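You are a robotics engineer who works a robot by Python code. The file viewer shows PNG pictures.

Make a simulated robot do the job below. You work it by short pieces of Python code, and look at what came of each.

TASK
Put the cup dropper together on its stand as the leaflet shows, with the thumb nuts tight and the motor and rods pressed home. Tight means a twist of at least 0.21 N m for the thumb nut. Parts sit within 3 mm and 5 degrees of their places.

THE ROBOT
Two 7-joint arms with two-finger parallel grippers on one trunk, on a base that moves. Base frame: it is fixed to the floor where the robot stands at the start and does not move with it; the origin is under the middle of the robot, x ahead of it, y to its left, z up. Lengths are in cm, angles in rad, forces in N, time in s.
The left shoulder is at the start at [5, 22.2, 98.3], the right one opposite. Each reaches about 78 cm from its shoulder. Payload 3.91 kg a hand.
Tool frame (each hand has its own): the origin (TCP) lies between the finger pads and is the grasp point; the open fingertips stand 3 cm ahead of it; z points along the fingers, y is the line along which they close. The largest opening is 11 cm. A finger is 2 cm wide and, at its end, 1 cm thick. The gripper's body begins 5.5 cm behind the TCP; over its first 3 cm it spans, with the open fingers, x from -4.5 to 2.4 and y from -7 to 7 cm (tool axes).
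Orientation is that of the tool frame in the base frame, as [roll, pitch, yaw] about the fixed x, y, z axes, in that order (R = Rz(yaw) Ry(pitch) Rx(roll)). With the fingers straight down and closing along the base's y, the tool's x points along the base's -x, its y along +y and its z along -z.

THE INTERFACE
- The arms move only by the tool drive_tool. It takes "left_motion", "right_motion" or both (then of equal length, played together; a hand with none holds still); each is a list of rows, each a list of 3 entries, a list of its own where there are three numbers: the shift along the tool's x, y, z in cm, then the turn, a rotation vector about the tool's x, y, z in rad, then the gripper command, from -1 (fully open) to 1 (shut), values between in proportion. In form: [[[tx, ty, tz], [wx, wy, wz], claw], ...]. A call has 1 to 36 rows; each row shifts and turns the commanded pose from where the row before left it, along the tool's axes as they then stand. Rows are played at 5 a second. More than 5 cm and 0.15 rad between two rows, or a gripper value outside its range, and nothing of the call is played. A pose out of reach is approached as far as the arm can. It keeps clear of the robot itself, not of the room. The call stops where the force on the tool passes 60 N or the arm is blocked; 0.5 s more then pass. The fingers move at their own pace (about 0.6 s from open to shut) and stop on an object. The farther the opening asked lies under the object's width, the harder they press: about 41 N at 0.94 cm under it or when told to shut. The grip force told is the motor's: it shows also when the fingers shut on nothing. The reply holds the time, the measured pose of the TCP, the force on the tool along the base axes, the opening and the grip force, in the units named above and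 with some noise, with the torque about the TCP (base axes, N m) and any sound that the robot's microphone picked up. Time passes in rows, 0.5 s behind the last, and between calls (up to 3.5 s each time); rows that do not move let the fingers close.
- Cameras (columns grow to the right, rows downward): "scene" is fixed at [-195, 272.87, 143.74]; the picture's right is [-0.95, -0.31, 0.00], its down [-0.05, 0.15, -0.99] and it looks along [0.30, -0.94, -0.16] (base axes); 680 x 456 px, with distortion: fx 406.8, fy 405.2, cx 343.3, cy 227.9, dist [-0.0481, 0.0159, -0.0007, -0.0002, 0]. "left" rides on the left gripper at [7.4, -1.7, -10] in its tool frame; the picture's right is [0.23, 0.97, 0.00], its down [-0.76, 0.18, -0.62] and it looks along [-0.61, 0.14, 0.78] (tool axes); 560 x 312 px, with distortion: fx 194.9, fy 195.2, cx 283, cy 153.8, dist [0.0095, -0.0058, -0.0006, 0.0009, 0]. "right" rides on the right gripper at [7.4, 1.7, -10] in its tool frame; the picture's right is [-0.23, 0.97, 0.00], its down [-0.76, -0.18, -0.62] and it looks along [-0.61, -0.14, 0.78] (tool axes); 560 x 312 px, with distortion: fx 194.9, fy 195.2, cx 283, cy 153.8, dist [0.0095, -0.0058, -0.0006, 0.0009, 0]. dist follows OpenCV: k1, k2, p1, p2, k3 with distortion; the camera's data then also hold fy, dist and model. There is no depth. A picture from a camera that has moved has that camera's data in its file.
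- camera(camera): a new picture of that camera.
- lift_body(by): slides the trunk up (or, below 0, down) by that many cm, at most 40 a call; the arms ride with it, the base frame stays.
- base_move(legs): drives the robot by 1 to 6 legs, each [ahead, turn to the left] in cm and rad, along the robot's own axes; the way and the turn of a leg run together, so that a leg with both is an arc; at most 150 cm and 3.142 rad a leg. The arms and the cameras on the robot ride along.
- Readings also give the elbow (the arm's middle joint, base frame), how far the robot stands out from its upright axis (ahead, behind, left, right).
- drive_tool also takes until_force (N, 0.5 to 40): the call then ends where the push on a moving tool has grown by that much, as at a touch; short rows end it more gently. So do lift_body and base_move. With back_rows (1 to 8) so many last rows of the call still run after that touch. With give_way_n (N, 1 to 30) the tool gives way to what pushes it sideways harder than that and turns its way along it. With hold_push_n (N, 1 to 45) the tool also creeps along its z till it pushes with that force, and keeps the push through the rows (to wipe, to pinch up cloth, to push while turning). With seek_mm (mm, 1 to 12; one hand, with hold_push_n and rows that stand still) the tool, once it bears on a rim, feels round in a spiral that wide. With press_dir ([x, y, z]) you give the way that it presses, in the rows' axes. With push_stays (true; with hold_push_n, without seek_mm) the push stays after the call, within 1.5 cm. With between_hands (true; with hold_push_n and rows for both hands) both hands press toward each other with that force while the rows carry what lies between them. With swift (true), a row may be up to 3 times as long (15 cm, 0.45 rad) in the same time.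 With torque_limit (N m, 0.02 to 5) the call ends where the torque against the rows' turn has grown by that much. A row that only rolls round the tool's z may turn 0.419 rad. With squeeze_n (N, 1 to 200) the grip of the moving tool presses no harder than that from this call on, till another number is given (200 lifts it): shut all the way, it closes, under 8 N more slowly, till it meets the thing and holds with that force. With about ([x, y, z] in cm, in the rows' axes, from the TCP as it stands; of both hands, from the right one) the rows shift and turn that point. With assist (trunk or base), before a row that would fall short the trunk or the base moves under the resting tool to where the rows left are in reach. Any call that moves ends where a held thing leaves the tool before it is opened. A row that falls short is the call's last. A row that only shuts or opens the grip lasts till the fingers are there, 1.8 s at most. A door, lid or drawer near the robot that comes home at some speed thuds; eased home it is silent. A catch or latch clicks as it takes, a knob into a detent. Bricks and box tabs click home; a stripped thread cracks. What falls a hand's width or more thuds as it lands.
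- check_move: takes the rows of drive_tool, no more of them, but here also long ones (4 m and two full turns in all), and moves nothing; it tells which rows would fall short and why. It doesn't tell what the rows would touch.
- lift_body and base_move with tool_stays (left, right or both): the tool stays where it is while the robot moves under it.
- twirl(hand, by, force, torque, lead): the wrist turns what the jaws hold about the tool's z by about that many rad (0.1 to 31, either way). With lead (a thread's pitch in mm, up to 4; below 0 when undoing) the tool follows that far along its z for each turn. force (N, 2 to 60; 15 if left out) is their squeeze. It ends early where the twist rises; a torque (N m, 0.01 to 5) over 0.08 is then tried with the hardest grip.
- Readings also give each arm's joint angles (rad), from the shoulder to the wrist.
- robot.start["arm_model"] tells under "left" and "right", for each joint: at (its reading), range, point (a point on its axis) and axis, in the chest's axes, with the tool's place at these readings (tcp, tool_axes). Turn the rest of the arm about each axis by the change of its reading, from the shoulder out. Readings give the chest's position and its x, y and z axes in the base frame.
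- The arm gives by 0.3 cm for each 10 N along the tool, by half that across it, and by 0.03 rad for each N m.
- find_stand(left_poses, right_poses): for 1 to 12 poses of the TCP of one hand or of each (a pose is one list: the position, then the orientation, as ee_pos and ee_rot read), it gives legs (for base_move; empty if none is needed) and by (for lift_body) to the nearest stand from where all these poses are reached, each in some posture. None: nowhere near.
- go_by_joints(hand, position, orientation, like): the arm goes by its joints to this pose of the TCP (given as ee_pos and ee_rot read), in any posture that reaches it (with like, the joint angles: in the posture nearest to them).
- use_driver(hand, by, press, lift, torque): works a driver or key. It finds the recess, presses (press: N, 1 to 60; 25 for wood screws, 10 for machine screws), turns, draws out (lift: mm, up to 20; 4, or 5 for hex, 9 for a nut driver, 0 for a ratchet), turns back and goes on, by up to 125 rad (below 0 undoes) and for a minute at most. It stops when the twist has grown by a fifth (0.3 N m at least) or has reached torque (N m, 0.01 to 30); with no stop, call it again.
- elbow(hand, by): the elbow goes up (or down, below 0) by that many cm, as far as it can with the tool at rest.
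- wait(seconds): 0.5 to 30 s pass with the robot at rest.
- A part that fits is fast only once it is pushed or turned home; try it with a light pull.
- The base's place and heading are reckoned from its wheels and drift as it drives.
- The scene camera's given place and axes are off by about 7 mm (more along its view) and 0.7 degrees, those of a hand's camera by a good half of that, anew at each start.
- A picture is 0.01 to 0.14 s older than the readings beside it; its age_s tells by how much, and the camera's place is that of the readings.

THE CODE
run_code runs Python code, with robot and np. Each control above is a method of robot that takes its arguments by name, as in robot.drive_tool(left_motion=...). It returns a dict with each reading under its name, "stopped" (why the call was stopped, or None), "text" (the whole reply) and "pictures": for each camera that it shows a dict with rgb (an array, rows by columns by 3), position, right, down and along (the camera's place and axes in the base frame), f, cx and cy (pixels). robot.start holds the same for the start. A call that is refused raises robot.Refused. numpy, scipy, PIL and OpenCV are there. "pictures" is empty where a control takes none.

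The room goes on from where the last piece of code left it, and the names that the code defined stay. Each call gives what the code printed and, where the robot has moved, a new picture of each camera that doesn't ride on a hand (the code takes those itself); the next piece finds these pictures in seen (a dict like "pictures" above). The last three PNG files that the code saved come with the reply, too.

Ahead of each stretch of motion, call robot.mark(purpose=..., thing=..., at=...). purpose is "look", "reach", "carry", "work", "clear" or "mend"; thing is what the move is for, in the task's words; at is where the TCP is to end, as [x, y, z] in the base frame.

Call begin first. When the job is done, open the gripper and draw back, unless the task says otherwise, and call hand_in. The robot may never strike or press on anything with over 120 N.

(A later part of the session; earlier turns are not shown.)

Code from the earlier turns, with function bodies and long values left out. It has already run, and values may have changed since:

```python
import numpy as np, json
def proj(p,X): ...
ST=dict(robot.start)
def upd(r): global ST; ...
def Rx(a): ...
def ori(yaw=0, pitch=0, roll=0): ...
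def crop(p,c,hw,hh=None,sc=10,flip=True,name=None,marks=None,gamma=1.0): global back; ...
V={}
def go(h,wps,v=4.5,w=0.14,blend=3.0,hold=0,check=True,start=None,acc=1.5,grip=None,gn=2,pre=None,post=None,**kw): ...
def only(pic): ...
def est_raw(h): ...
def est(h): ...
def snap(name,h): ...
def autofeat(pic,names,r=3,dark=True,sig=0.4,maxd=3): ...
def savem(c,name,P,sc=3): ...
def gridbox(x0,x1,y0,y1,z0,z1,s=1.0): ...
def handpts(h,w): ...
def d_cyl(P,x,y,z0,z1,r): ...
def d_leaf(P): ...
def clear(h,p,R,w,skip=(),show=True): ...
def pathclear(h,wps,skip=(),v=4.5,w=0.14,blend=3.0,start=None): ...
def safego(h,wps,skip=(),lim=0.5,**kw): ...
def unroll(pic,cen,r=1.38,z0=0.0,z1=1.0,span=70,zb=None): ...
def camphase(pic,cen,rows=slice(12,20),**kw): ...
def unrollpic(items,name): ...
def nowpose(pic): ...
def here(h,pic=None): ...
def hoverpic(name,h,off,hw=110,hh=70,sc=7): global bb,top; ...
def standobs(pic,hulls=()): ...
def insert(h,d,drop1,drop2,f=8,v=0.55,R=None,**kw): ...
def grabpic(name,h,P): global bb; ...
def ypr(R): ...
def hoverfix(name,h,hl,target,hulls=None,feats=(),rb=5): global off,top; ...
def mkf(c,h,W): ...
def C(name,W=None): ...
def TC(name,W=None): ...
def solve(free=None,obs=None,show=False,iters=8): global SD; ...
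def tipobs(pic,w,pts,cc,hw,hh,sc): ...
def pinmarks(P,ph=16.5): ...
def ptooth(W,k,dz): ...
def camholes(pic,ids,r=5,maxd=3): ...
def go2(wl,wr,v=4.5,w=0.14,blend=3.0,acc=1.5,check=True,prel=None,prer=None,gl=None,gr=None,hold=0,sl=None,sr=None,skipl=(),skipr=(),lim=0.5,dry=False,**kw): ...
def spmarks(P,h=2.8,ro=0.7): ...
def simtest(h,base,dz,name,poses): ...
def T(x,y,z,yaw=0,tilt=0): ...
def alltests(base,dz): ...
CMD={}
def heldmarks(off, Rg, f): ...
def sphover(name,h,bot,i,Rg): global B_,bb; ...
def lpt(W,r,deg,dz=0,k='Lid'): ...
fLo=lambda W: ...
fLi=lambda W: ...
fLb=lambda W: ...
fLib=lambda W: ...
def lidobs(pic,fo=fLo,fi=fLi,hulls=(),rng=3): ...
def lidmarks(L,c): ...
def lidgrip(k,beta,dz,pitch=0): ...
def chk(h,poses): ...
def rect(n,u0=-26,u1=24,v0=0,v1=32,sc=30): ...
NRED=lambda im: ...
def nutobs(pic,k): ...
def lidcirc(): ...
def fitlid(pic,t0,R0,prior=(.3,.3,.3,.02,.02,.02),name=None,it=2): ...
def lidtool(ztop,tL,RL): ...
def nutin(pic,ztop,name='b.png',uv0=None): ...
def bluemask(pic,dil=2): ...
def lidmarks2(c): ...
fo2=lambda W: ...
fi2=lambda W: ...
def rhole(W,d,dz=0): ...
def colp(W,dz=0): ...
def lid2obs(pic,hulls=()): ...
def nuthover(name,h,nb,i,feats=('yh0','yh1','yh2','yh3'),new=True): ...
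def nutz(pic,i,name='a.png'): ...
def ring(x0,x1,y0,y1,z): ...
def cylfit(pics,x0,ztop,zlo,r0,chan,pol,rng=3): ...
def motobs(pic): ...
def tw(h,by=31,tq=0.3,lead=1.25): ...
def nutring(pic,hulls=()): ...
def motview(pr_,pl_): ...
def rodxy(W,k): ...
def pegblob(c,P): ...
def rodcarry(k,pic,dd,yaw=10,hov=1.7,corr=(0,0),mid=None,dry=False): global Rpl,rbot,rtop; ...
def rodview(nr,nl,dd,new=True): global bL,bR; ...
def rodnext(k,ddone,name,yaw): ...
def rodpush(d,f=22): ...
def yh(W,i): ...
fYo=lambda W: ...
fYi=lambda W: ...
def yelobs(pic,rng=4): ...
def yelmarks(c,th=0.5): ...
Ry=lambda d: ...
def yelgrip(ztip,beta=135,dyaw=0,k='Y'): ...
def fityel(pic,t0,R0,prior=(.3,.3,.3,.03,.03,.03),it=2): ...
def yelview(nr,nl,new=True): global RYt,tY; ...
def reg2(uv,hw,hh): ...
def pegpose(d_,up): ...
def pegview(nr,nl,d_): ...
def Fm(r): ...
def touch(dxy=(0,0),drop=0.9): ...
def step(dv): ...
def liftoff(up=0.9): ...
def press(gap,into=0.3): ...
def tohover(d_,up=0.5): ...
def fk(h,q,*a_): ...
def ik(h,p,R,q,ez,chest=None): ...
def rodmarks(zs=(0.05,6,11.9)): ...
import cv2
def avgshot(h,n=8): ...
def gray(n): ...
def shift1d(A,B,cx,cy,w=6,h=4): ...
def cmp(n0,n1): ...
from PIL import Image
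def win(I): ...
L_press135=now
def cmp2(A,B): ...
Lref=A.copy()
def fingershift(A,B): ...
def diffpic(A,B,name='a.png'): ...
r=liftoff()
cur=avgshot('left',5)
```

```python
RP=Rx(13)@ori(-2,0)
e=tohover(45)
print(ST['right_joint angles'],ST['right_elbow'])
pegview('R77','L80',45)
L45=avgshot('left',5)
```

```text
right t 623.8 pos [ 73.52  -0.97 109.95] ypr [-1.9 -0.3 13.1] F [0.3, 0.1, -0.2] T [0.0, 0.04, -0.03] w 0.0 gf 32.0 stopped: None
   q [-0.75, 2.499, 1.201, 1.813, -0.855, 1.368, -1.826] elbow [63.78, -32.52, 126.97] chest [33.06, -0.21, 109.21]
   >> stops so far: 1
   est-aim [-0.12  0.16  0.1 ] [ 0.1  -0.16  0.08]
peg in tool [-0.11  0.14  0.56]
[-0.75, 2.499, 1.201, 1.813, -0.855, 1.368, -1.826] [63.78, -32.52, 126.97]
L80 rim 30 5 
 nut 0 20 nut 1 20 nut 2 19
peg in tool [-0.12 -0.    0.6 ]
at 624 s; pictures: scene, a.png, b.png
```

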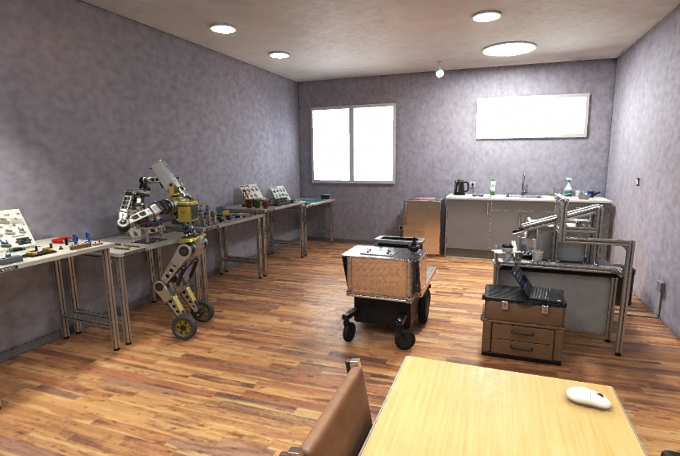

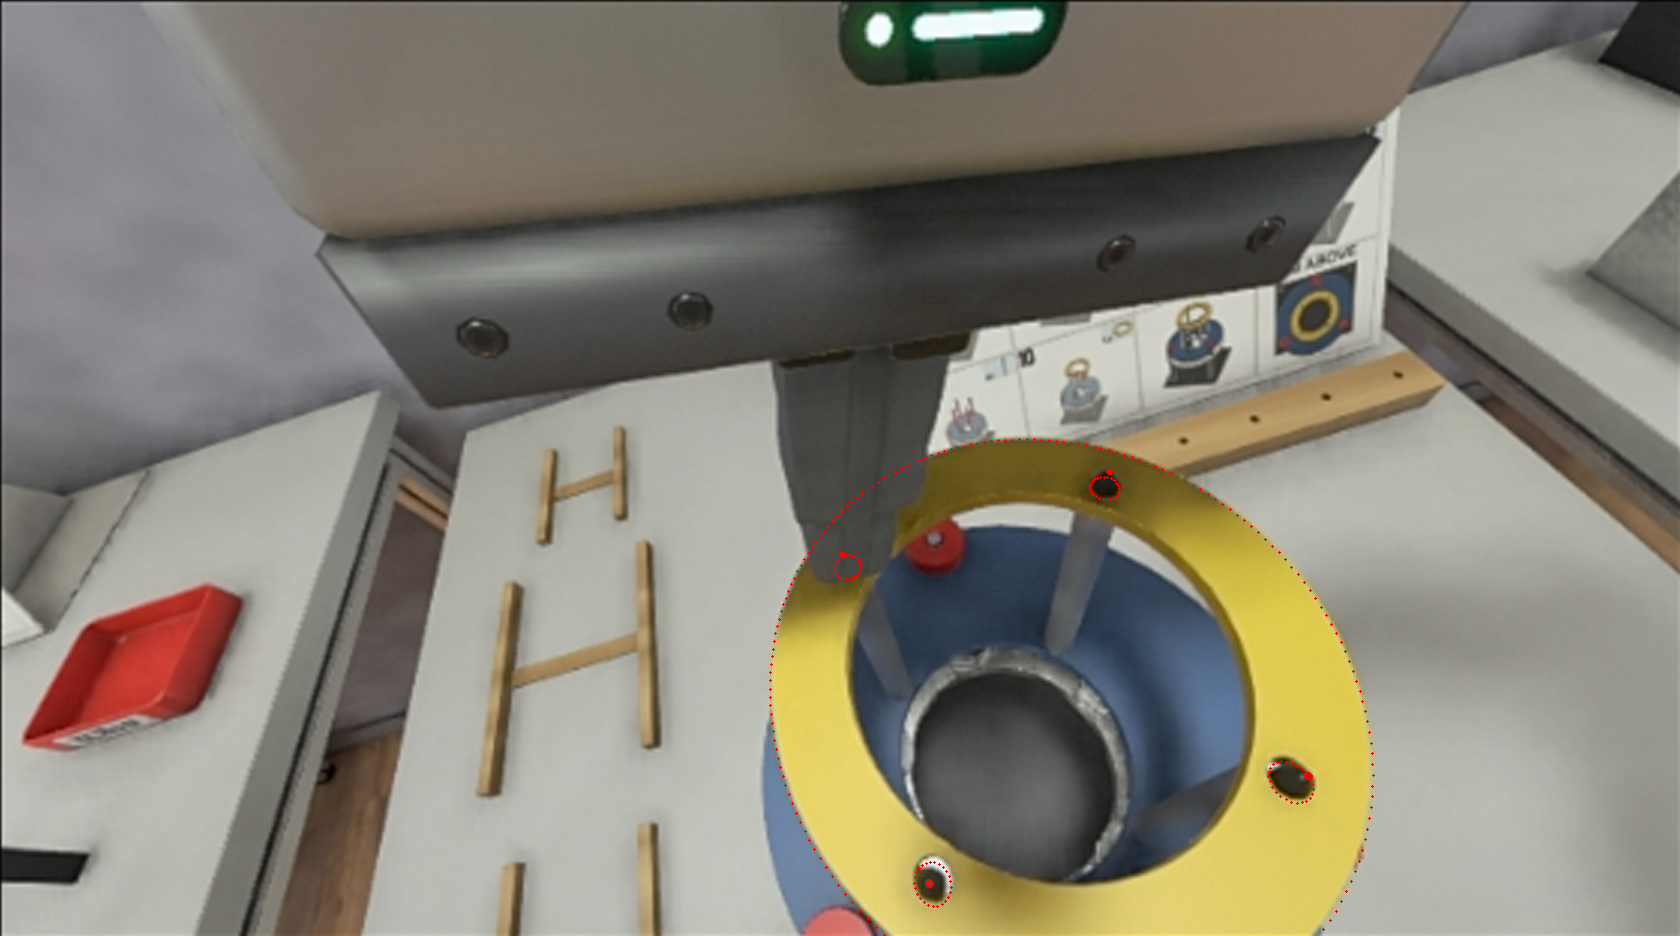

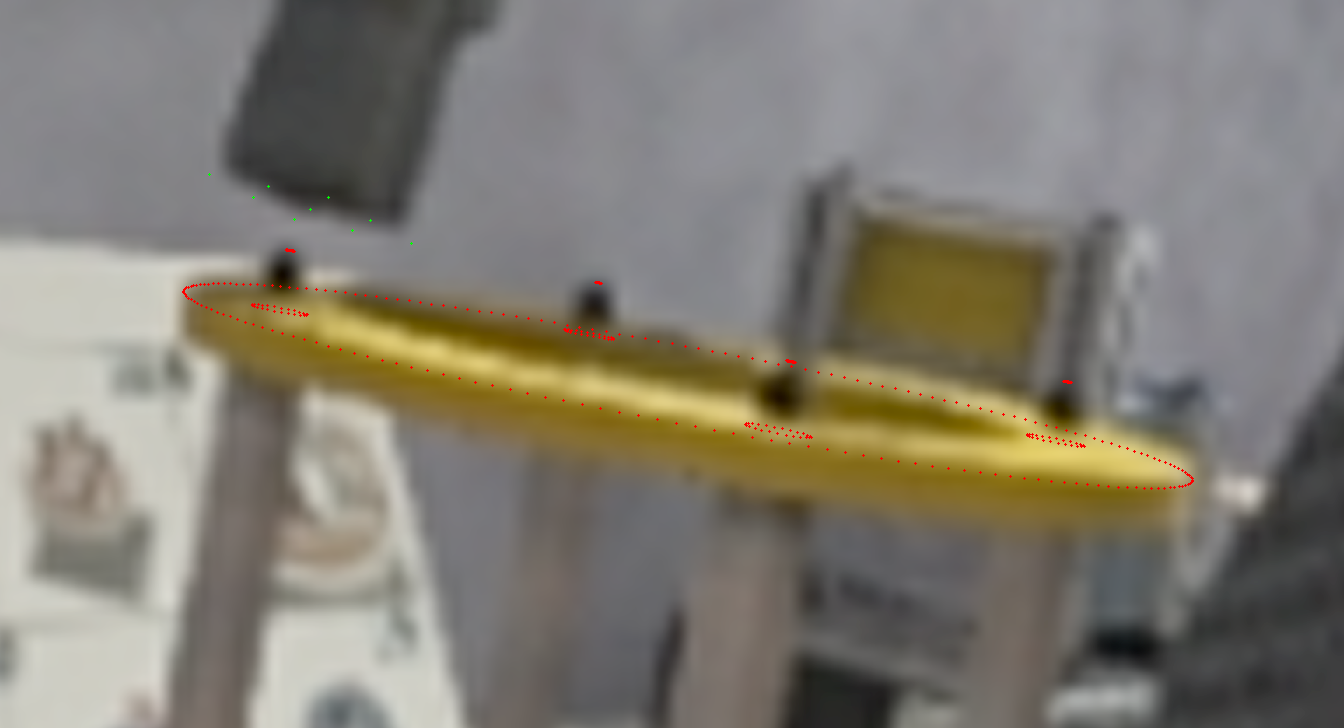

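```python
def press2(gap,dxy=(0,0),into=0.42):
    Rr=est('right')[1]; T_=lambda v:[list(Rr.T@np.array(v,float)),[0,0,0],1]
    n=int(round((into+0.2)/0.12))
    rows=[T_([dxy[0],dxy[1],-(gap-0.2)/2]),T_([0,0,-(gap-0.2)/2])]+[T_([0,-0.02/n,-(into+0.2)/n])]*n+[[[0,0,0],[0,0,0],1]]*2
    r=upd(robot.drive_tool(right_motion=rows)); CMD['right']=None
    print('press F',Fm(r),'now',r['right_wrist_force'],'pos',r['right_ee_pos'],'tip z',round(est('right')[0][2]-2.9-V['Lid2'][2],2),'heard',r.get('heard'),r['stopped'],r['right_joint angles']); return r
r=press2(0.58,(0.03,-0.2))
cur=avgshot('left',5); cmp2(L45,cur)
```

```text
press F [0.39 1.1  8.03] now [0.6, 0.1, 7.5] pos [73.71, -1.08, 109.44] tip z 13.31 heard None None [-0.756, 2.487, 1.19, 1.831, -0.869, 1.346, -1.827]
  45 [0.15, 0.21, 0.12, 0.09, 0.12, 0.15]
  135 [-0.06, 0.27, 0.21, 0.15, 0.48, 0.18]
  225 [0.21, 0.3, 0.36, 0.45, 0.03, 0.27]
  315 [0.15, 0.21, 0.15, 0.12, -0.42, -0.48]
at 626 s; pictures: scene
```

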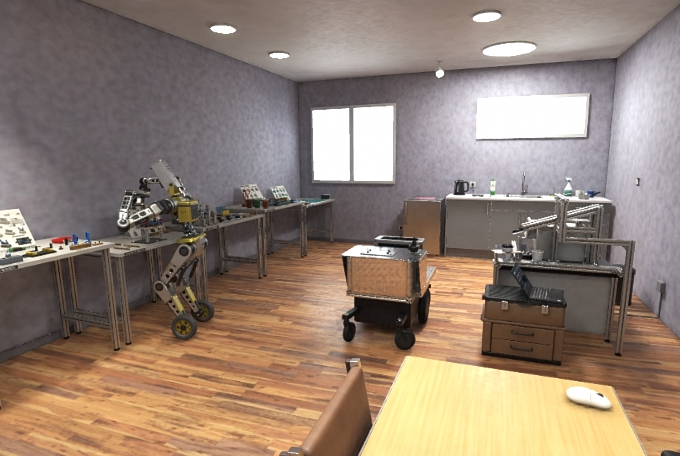

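```python
r=step([0.0,0.02,-0.16])
cur=avgshot('left',5); cmp2(L45,cur)
```

```text
step [ 0.    0.02 -0.16] F [-0.17 -0.22 11.56] now [1.1, -0.4, 11.2] T [0.12, 0.0, -0.01] pos [73.72, -1.08, 109.44] heard None None
  45 [0.15, 0.21, 0.3, 0.21, 0.21, 0.27]
  135 [0.0, 0.39, 0.33, 0.21, 0.42, 0.24]
  225 [0.3, 0.36, 0.33, 0.54, -0.03, 0.3]
  315 [0.21, 0.24, 0.21, 0.33, 0.06, -0.27]
at 627 s; pictures: scene
```

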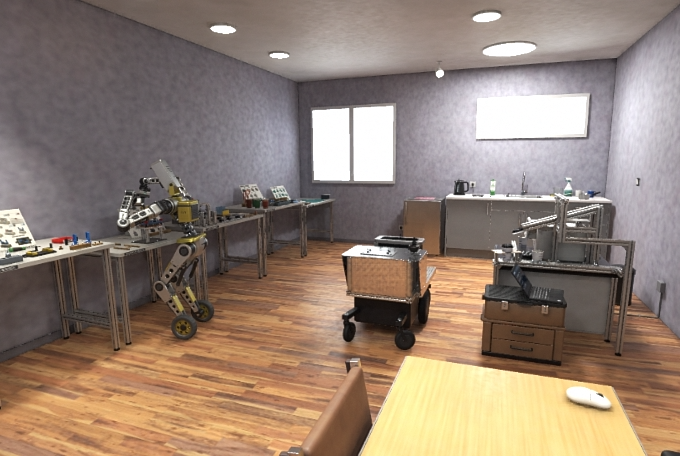

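```python
r=liftoff(1.1)
if r.get('heard') is None:
    RP=ori(-2,0)
    e=tohover(315)
    print(ST['right_joint angles'],ST['right_elbow'])
    pegview('R78','L81',315)
    L315=avgshot('left',5)
```

```text
liftoff F [0.6, 0.2, 0.1] pos [73.81, -1.24, 109.92] heard pop None
at 627 s; pictures: scene
```

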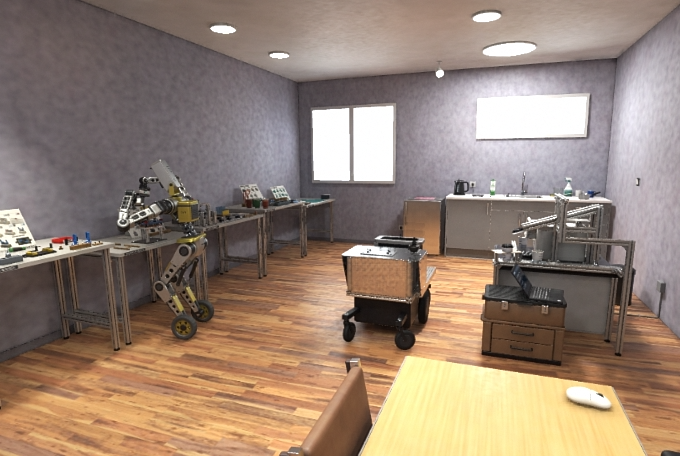

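```python
robot.mark(purpose='mend',thing='rod: press home again',at=[float(x) for x in pegpose(45,0)])
Rr=est('right')[1]; T_=lambda v:[list(Rr.T@np.array(v,float)),[0,0,0],1]
rows=[T_([0,0,-0.2])]*2+[T_([0,0,-0.12])]*4+[[[0,0,0],[0,0,0],1]]*3
r=upd(robot.drive_tool(right_motion=rows)); CMD['right']=None
print('F',Fm(r),'now',r['right_wrist_force'],'pos',r['right_ee_pos'],'heard',r.get('heard'),r['stopped'],r['right_joint angles'])
cur=avgshot('left',5); cmp2(L45,cur)
```

```text
F [ 0.34 -0.45  6.19] now [1.3, -0.7, 6.4] pos [73.64, -1.15, 109.54] heard snap None [-0.752, 2.491, 1.185, 1.829, -0.866, 1.346, -1.829]
  45 [0.03, 0.18, 0.12, 0.09, 0.09, 0.12]
  135 [-0.03, 0.18, 0.18, 0.09, 0.18, 0.18]
  225 [0.18, 0.21, 0.18, 0.39, 0.06, 0.15]
  315 [0.12, 0.15, 0.15, 0.12, -0.15, -0.48]
at 629 s; pictures: scene
```

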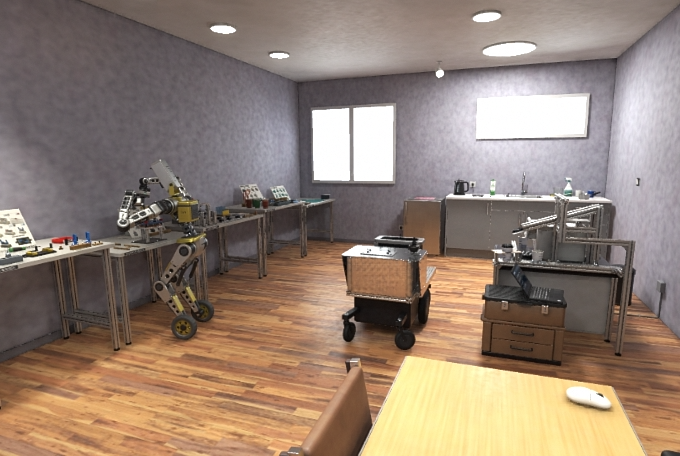

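```python
def liftoff2(dxy,up=1.0):
    Rr=est('right')[1]; T_=lambda v:[list(Rr.T@np.array(v,float)),[0,0,0],1]
    r=upd(robot.drive_tool(right_motion=[T_([dxy[0],dxy[1],0.55*up]),T_([0,0,0.45*up])])); CMD['right']=None
    print('liftoff F',r['right_wrist_force'],'pos',r['right_ee_pos'],'heard',r.get('heard'),r['stopped']); return r
r=liftoff2((-0.05,0.07))
```

```text
liftoff F [-1.2, -0.4, 0.1] pos [73.74, -1.25, 110.06] heard None None
at 630 s; pictures: scene
```

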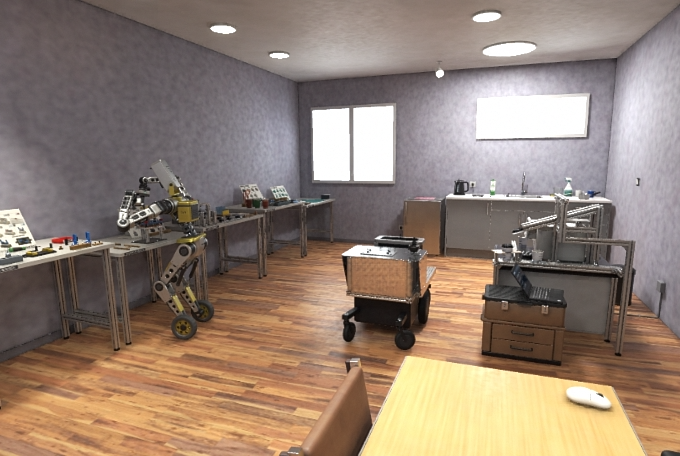

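```python
RP=ori(-2,0)
e=tohover(315)
print(ST['right_joint angles'],ST['right_elbow'],'heard' in ST['text'])
pegview('R78','L81',315)
L315=avgshot('left',5)
```

```text
right t 631.5 pos [ 73.31  -7.97 110.11] ypr [-2.  -0.1  0.4] F [-0.7, 0.2, -0.5] T [0.04, -0.01, 0.01] w 0.0 gf 31.9 stopped: None
   q [-0.667, 2.431, 1.129, 1.855, -0.888, 1.588, -1.873] elbow [62.42, -34.74, 127.38] chest [33.04, -0.25, 109.01]
   >> stops so far: 1
   est-aim [0.03 0.05 0.04] [0.37 0.07 0.05]
peg in tool [0.02 0.23 0.54]
[-0.667, 2.431, 1.129, 1.855, -0.888, 1.588, -1.873] [62.42, -34.74, 127.38] False
L81 rim 27 5 
 nut 0 20 nut 1 20 nut 2 18
peg in tool [0.02 0.23 0.6 ]
at 631 s; pictures: scene, a.png, b.png
```

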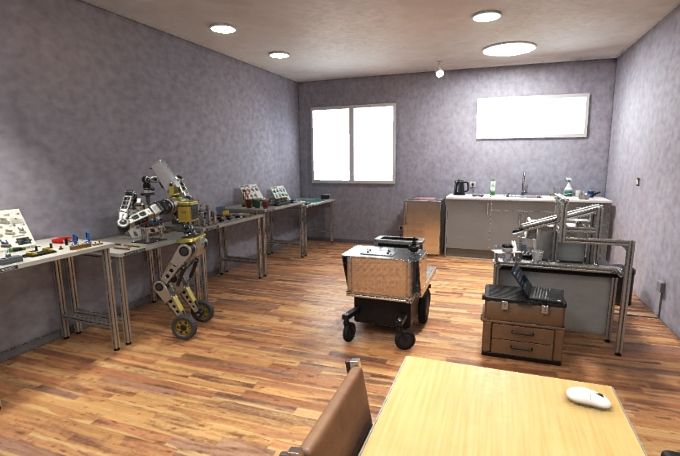

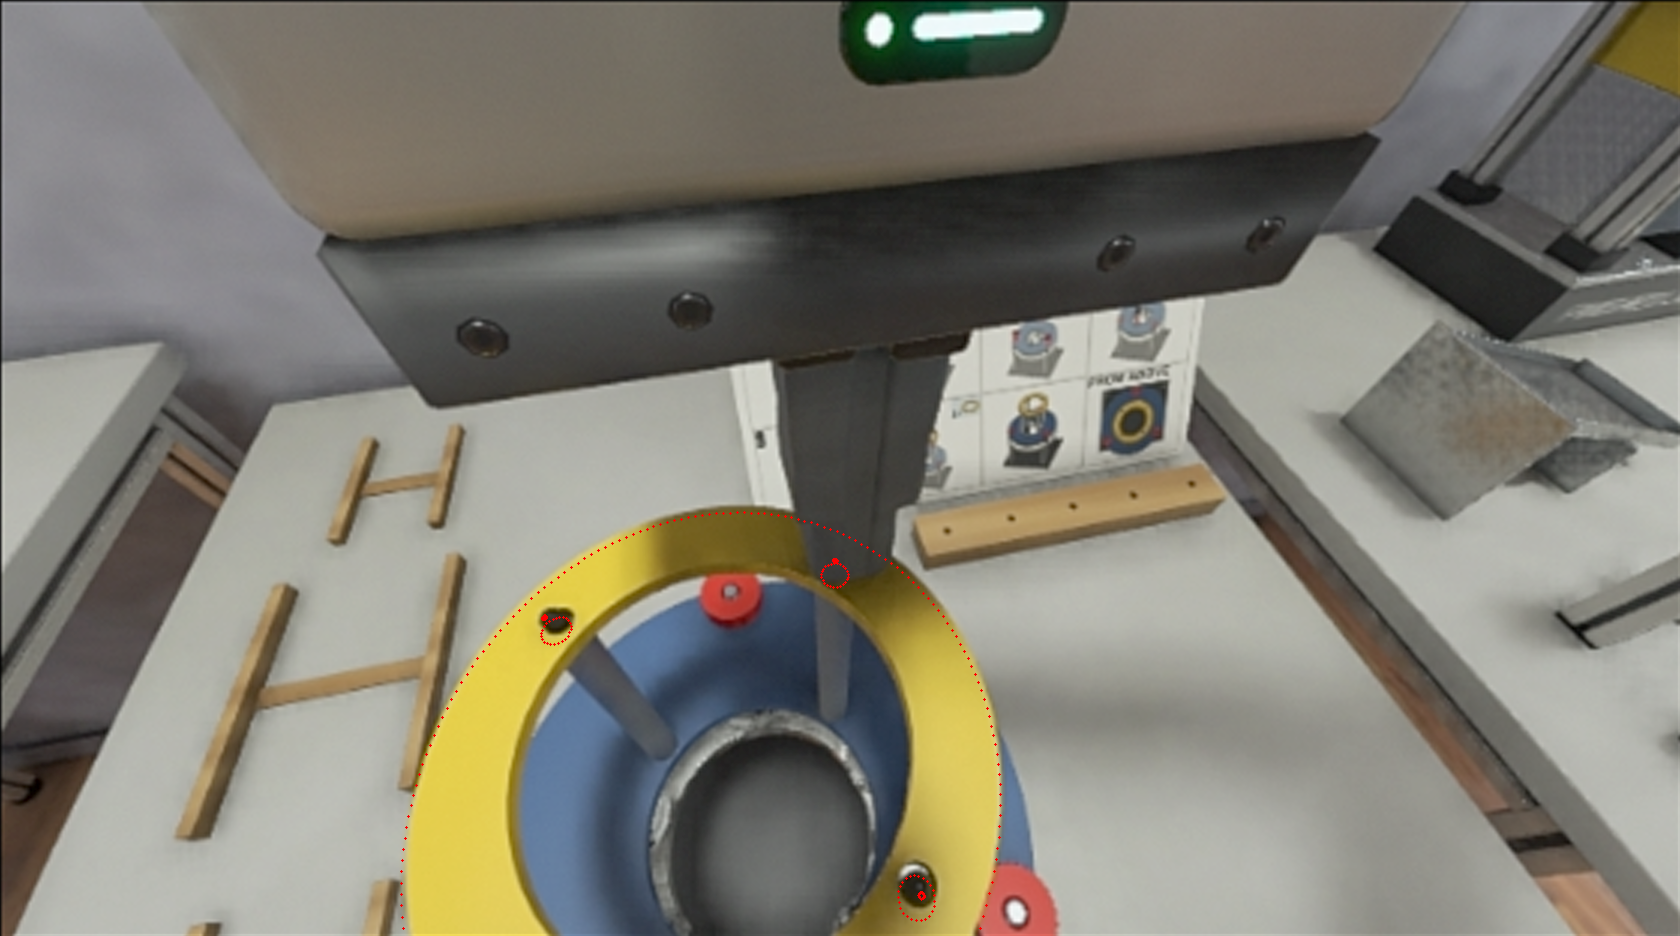

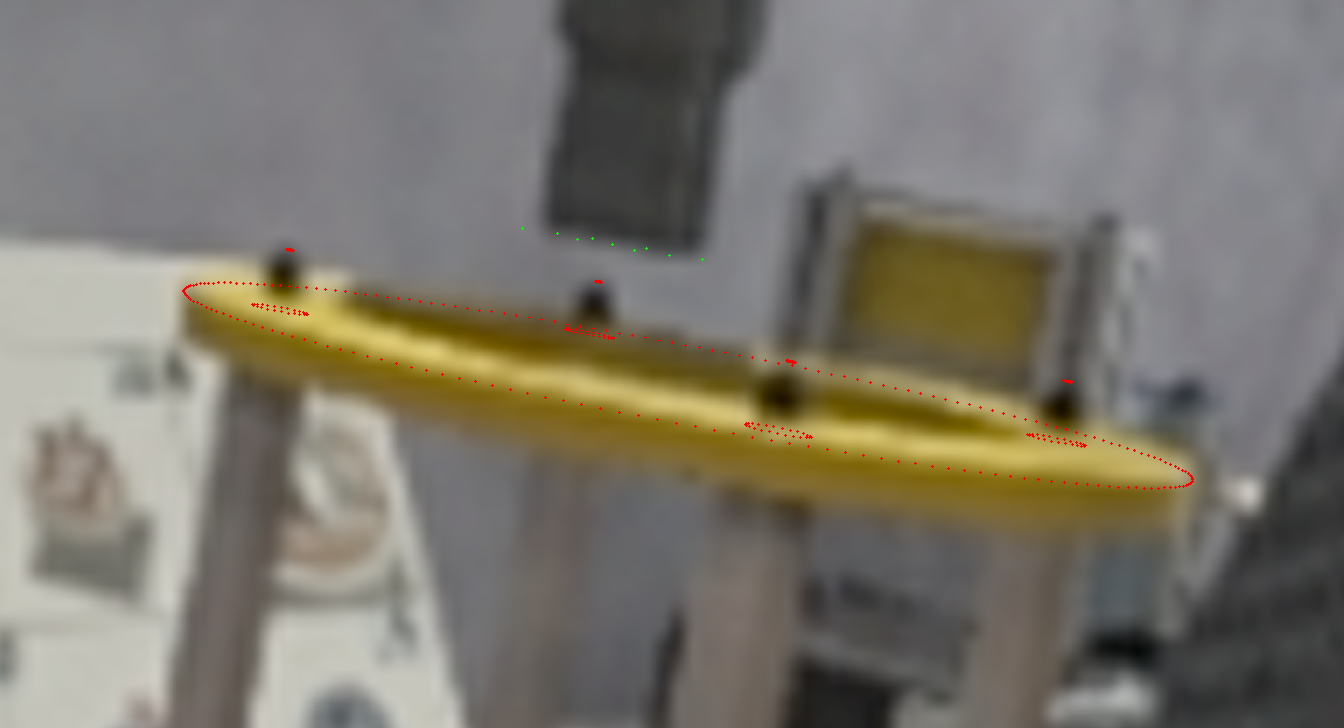

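```python
r=press2(0.56,(0,0),into=0.33)
cur=avgshot('left',5); cmp2(L315,cur)
```

```text
press F [ 0.29 -1.42  9.52] now [0.1, -2.6, 9.0] pos [73.25, -7.96, 109.59] tip z 13.46 heard snap None [-0.672, 2.426, 1.121, 1.871, -0.901, 1.571, -1.869]
  45 [0.18, 0.24, 0.18, 0.21, 0.21, 0.18]
  135 [0.0, 0.42, 0.27, 0.33, 0.33, 0.15]
  225 [0.24, 0.27, 0.24, 0.39, 0.12, 0.33]
  315 [0.21, 0.21, 0.21, 0.39, 0.15, -0.54]
at 633 s; pictures: scene
```

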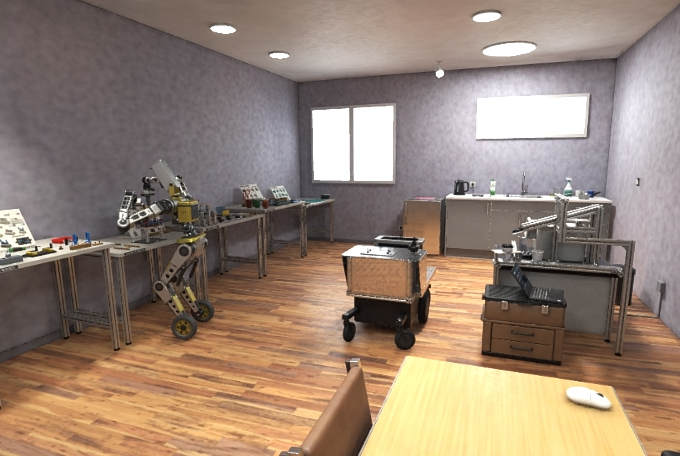

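```python
r=liftoff2((-0.02,0.0),up=1.15); print(r['text'][-300:])
```

```text
liftoff F [0.1, 0.9, -0.2] pos [73.14, -7.98, 110.3] heard None None
bout the tool's z of: [4.887, -1.222]
trunk travel left (down, up): [-33.3, 14.9]
robot x, y, heading: [32.98, -0.31, 0.233]
stands out: [42.0, 29.3, 51.9, 47.2]
chest position: [33.04, -0.25, 109.01]
chest axes: [[0.9726, 0.2326, -0.0001], [-0.2326, 0.9726, 0.0], [0.0001, 0.0, 1.0]]
stops so far: 1
at 634 s; pictures: scene
```

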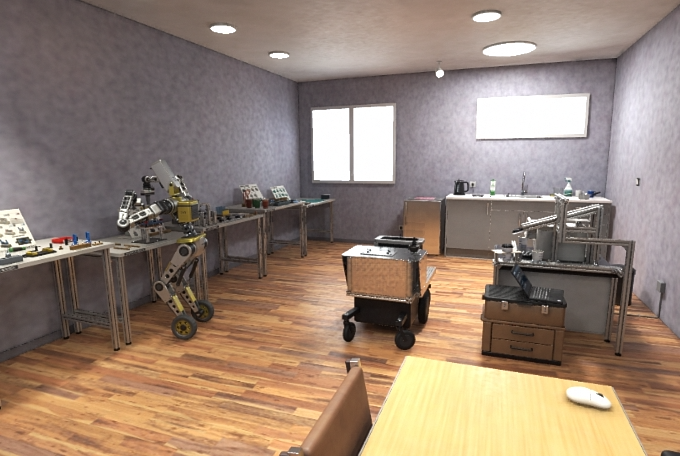

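```python
pr,Rr=est('right'); print(np.round(pr,2))
for end in ([70,-26,116],[68,-28,115],[66,-28,116],[64,-30,114]):
    for Re in (ori(-2,0),Rx(15)@ori(-2,0),Rx(20)@ori(10,0)):
        print(end,np.round(ypr(Re)),chk('right',[(pr+[0,-0.5,3],Rr),(np.array([72,-16,115.]),Rr),(np.array(end,float),Re)])[:140])
```

```text
[ 73.26  -8.05 110.38]
[70, -26, 116] [-2. -0.  0.] ok
[70, -26, 116] [-2. -1. 15.] ok
[70, -26, 116] [ 9.  3. 20.] ok
[68, -28, 115] [-2. -0.  0.] ok
[68, -28, 115] [-2. -1. 15.] ok
[68, -28, 115] [ 9.  3. 20.] ok
[66, -28, 116] [-2. -0.  0.] ok
[66, -28, 116] [-2. -1. 15.] ok
[66, -28, 116] [ 9.  3. 20.] ok
[64, -30, 114] [-2. -0.  0.] ok
[64, -30, 114] [-2. -1. 15.] ok
[64, -30, 114] [ 9.  3. 20.] ok
at 634 s; pictures: scene
```

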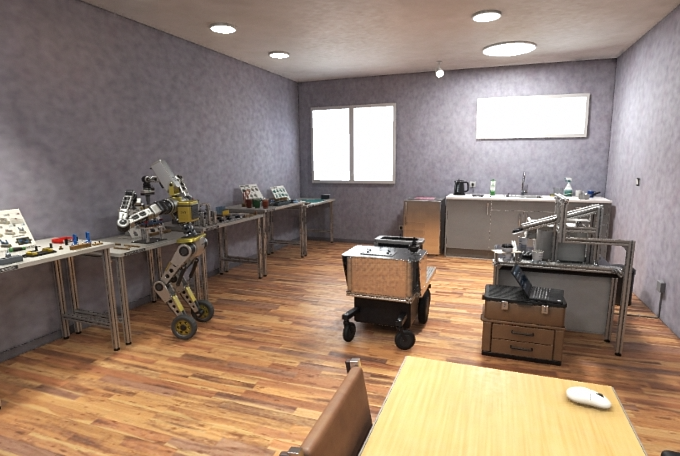

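```python
pr,Rr=est('right'); end=np.array([66,-26,116.]); Re=Rx(15)@ori(-2,0)
robot.mark(purpose='clear',thing='cup dropper',at=[float(x) for x in end])
r=go('right',[(pr+[0,-0.5,3],Rr,1),(np.array([71.5,-15,115.]),Rx(5)@ori(-2,0),-0.2),(end,Re,-1)],v=3.5,blend=3.0,acc=1.5,hold=1,start=(pr,Rr))
snap('R79','right'); snap('L82','left')
c=C('R79'); crop(c,(280,156),280,156,sc=3,name='a.png',gamma=0.75)
c=C('L82'); crop(c,(280,156),280,156,sc=3,name='b.png',gamma=0.75)
crop(c,proj(c,[*V['Lid2'][:2],96]),90,90,sc=7,name='c.png',gamma=0.7)
```

```text
right t 635.9 pos [ 66.04 -25.72 116.3 ] ypr [-1.9 -0.5 14.9] F [-0.5, -0.1, 0.3] T [0.0, 0.0, -0.03] w 11.0 gf 0.1 stopped: None
   q [-0.312, 1.751, 1.182, 1.977, -0.803, 2.016, -2.03] elbow [52.61, -48.3, 115.81] chest [33.04, -0.26, 109.1]
   >> stops so far: 1
   est-aim [0.06 0.15 0.24] [-0.13 -0.14  0.07]
at 636 s; pictures: scene, a.png, b.png, c.png
```

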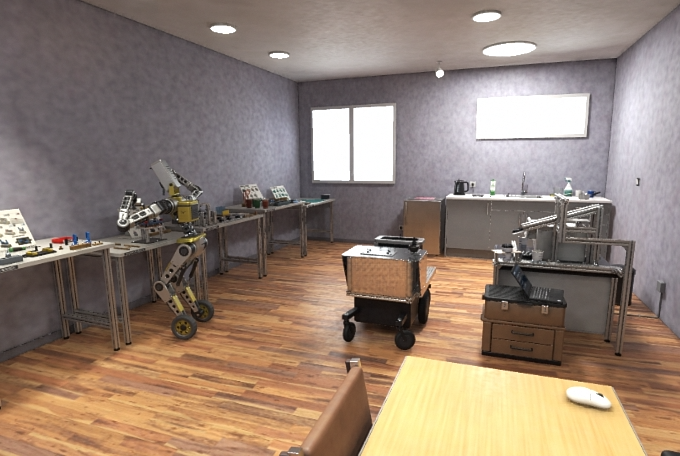

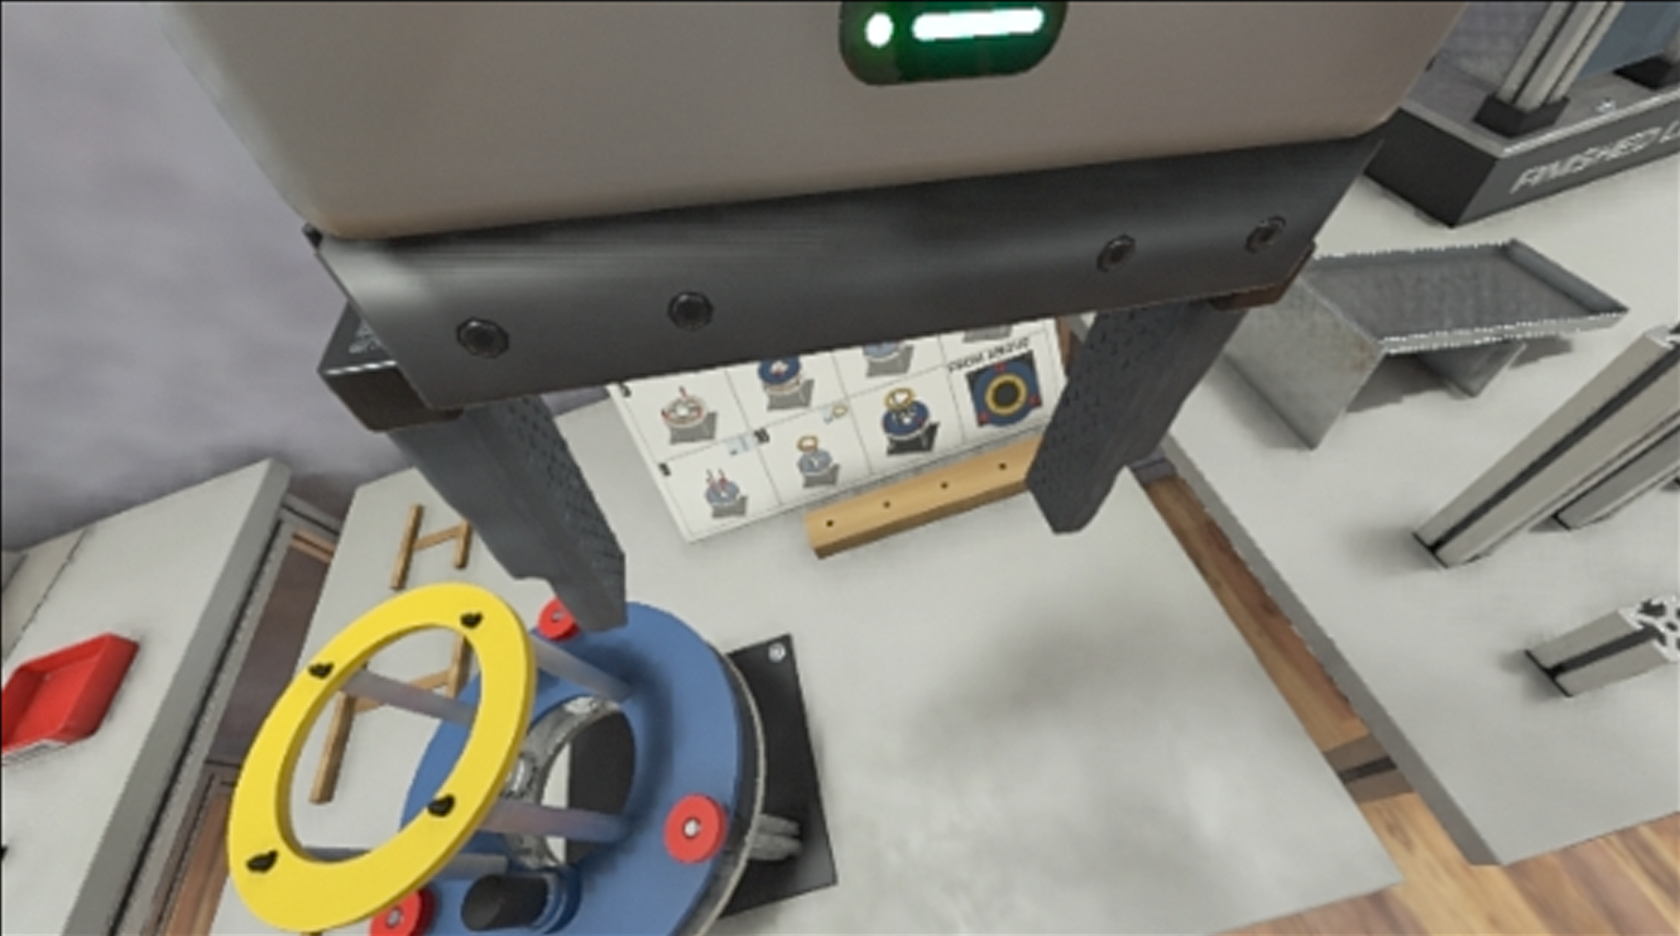

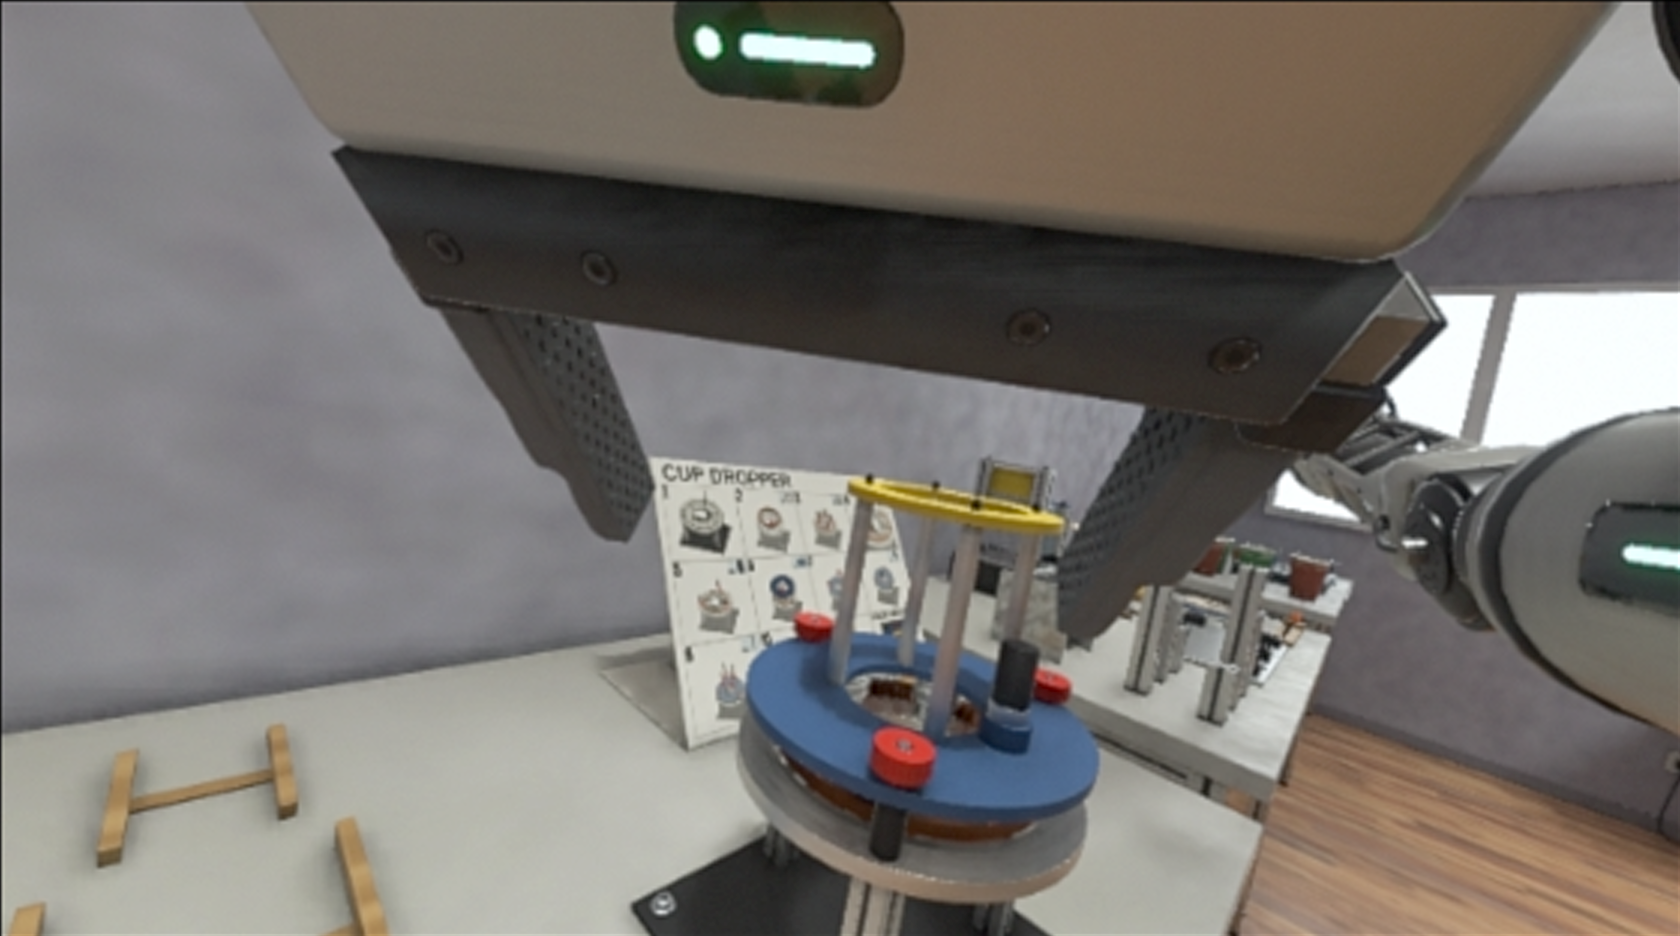

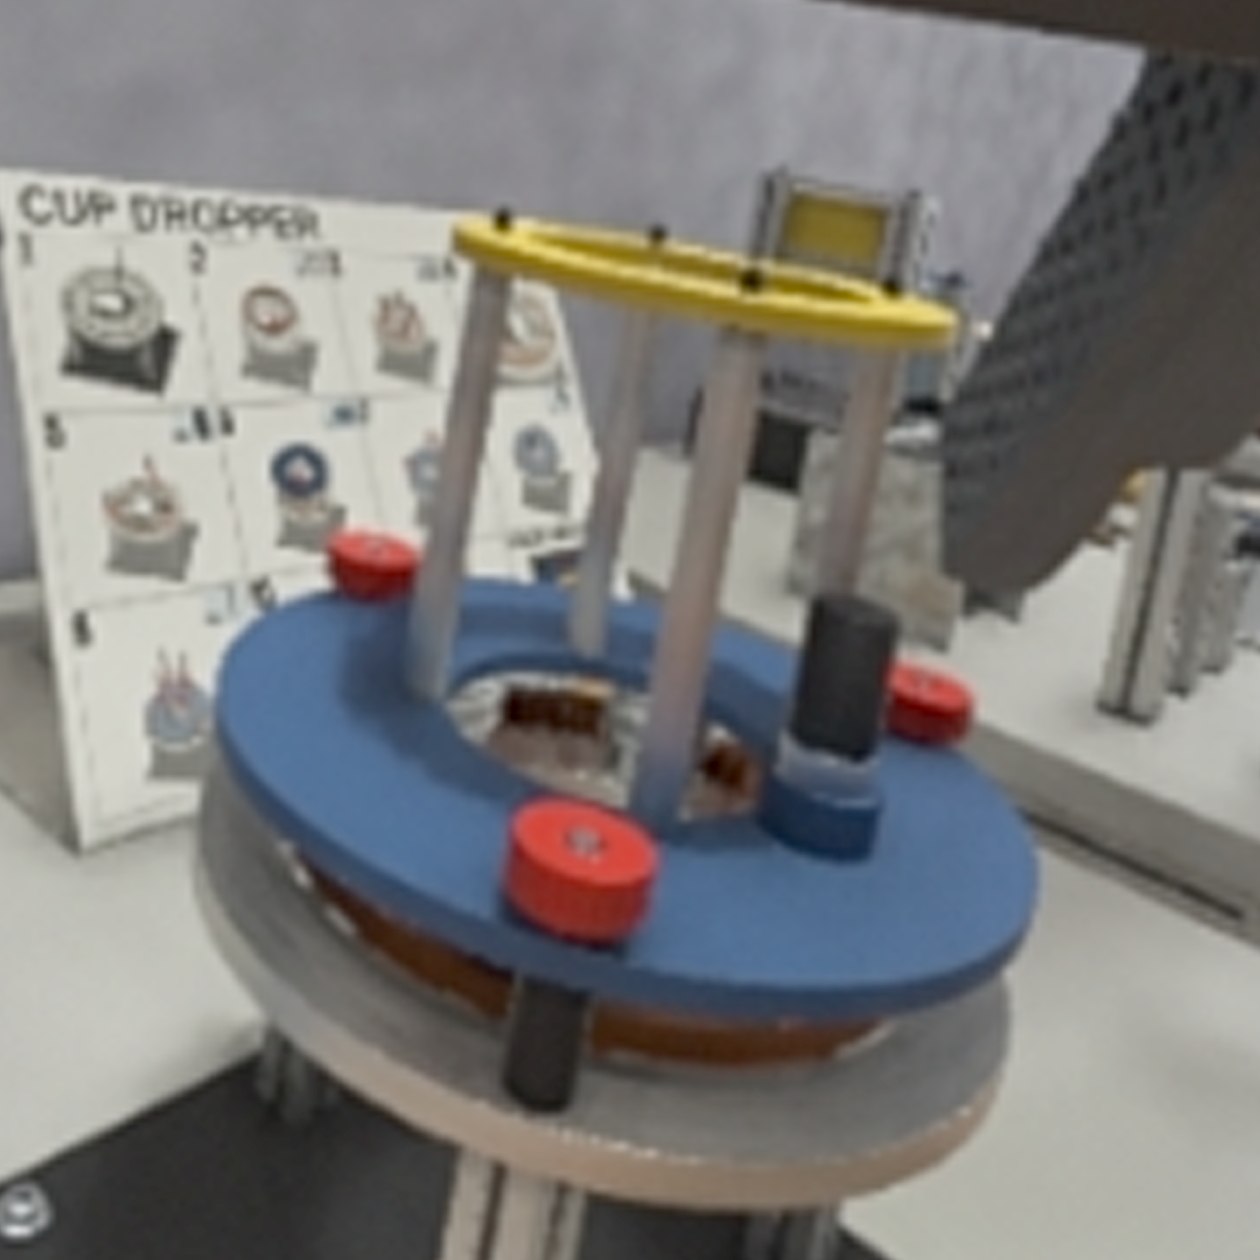

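Request:
hand_in()

```text
Handed in.
```

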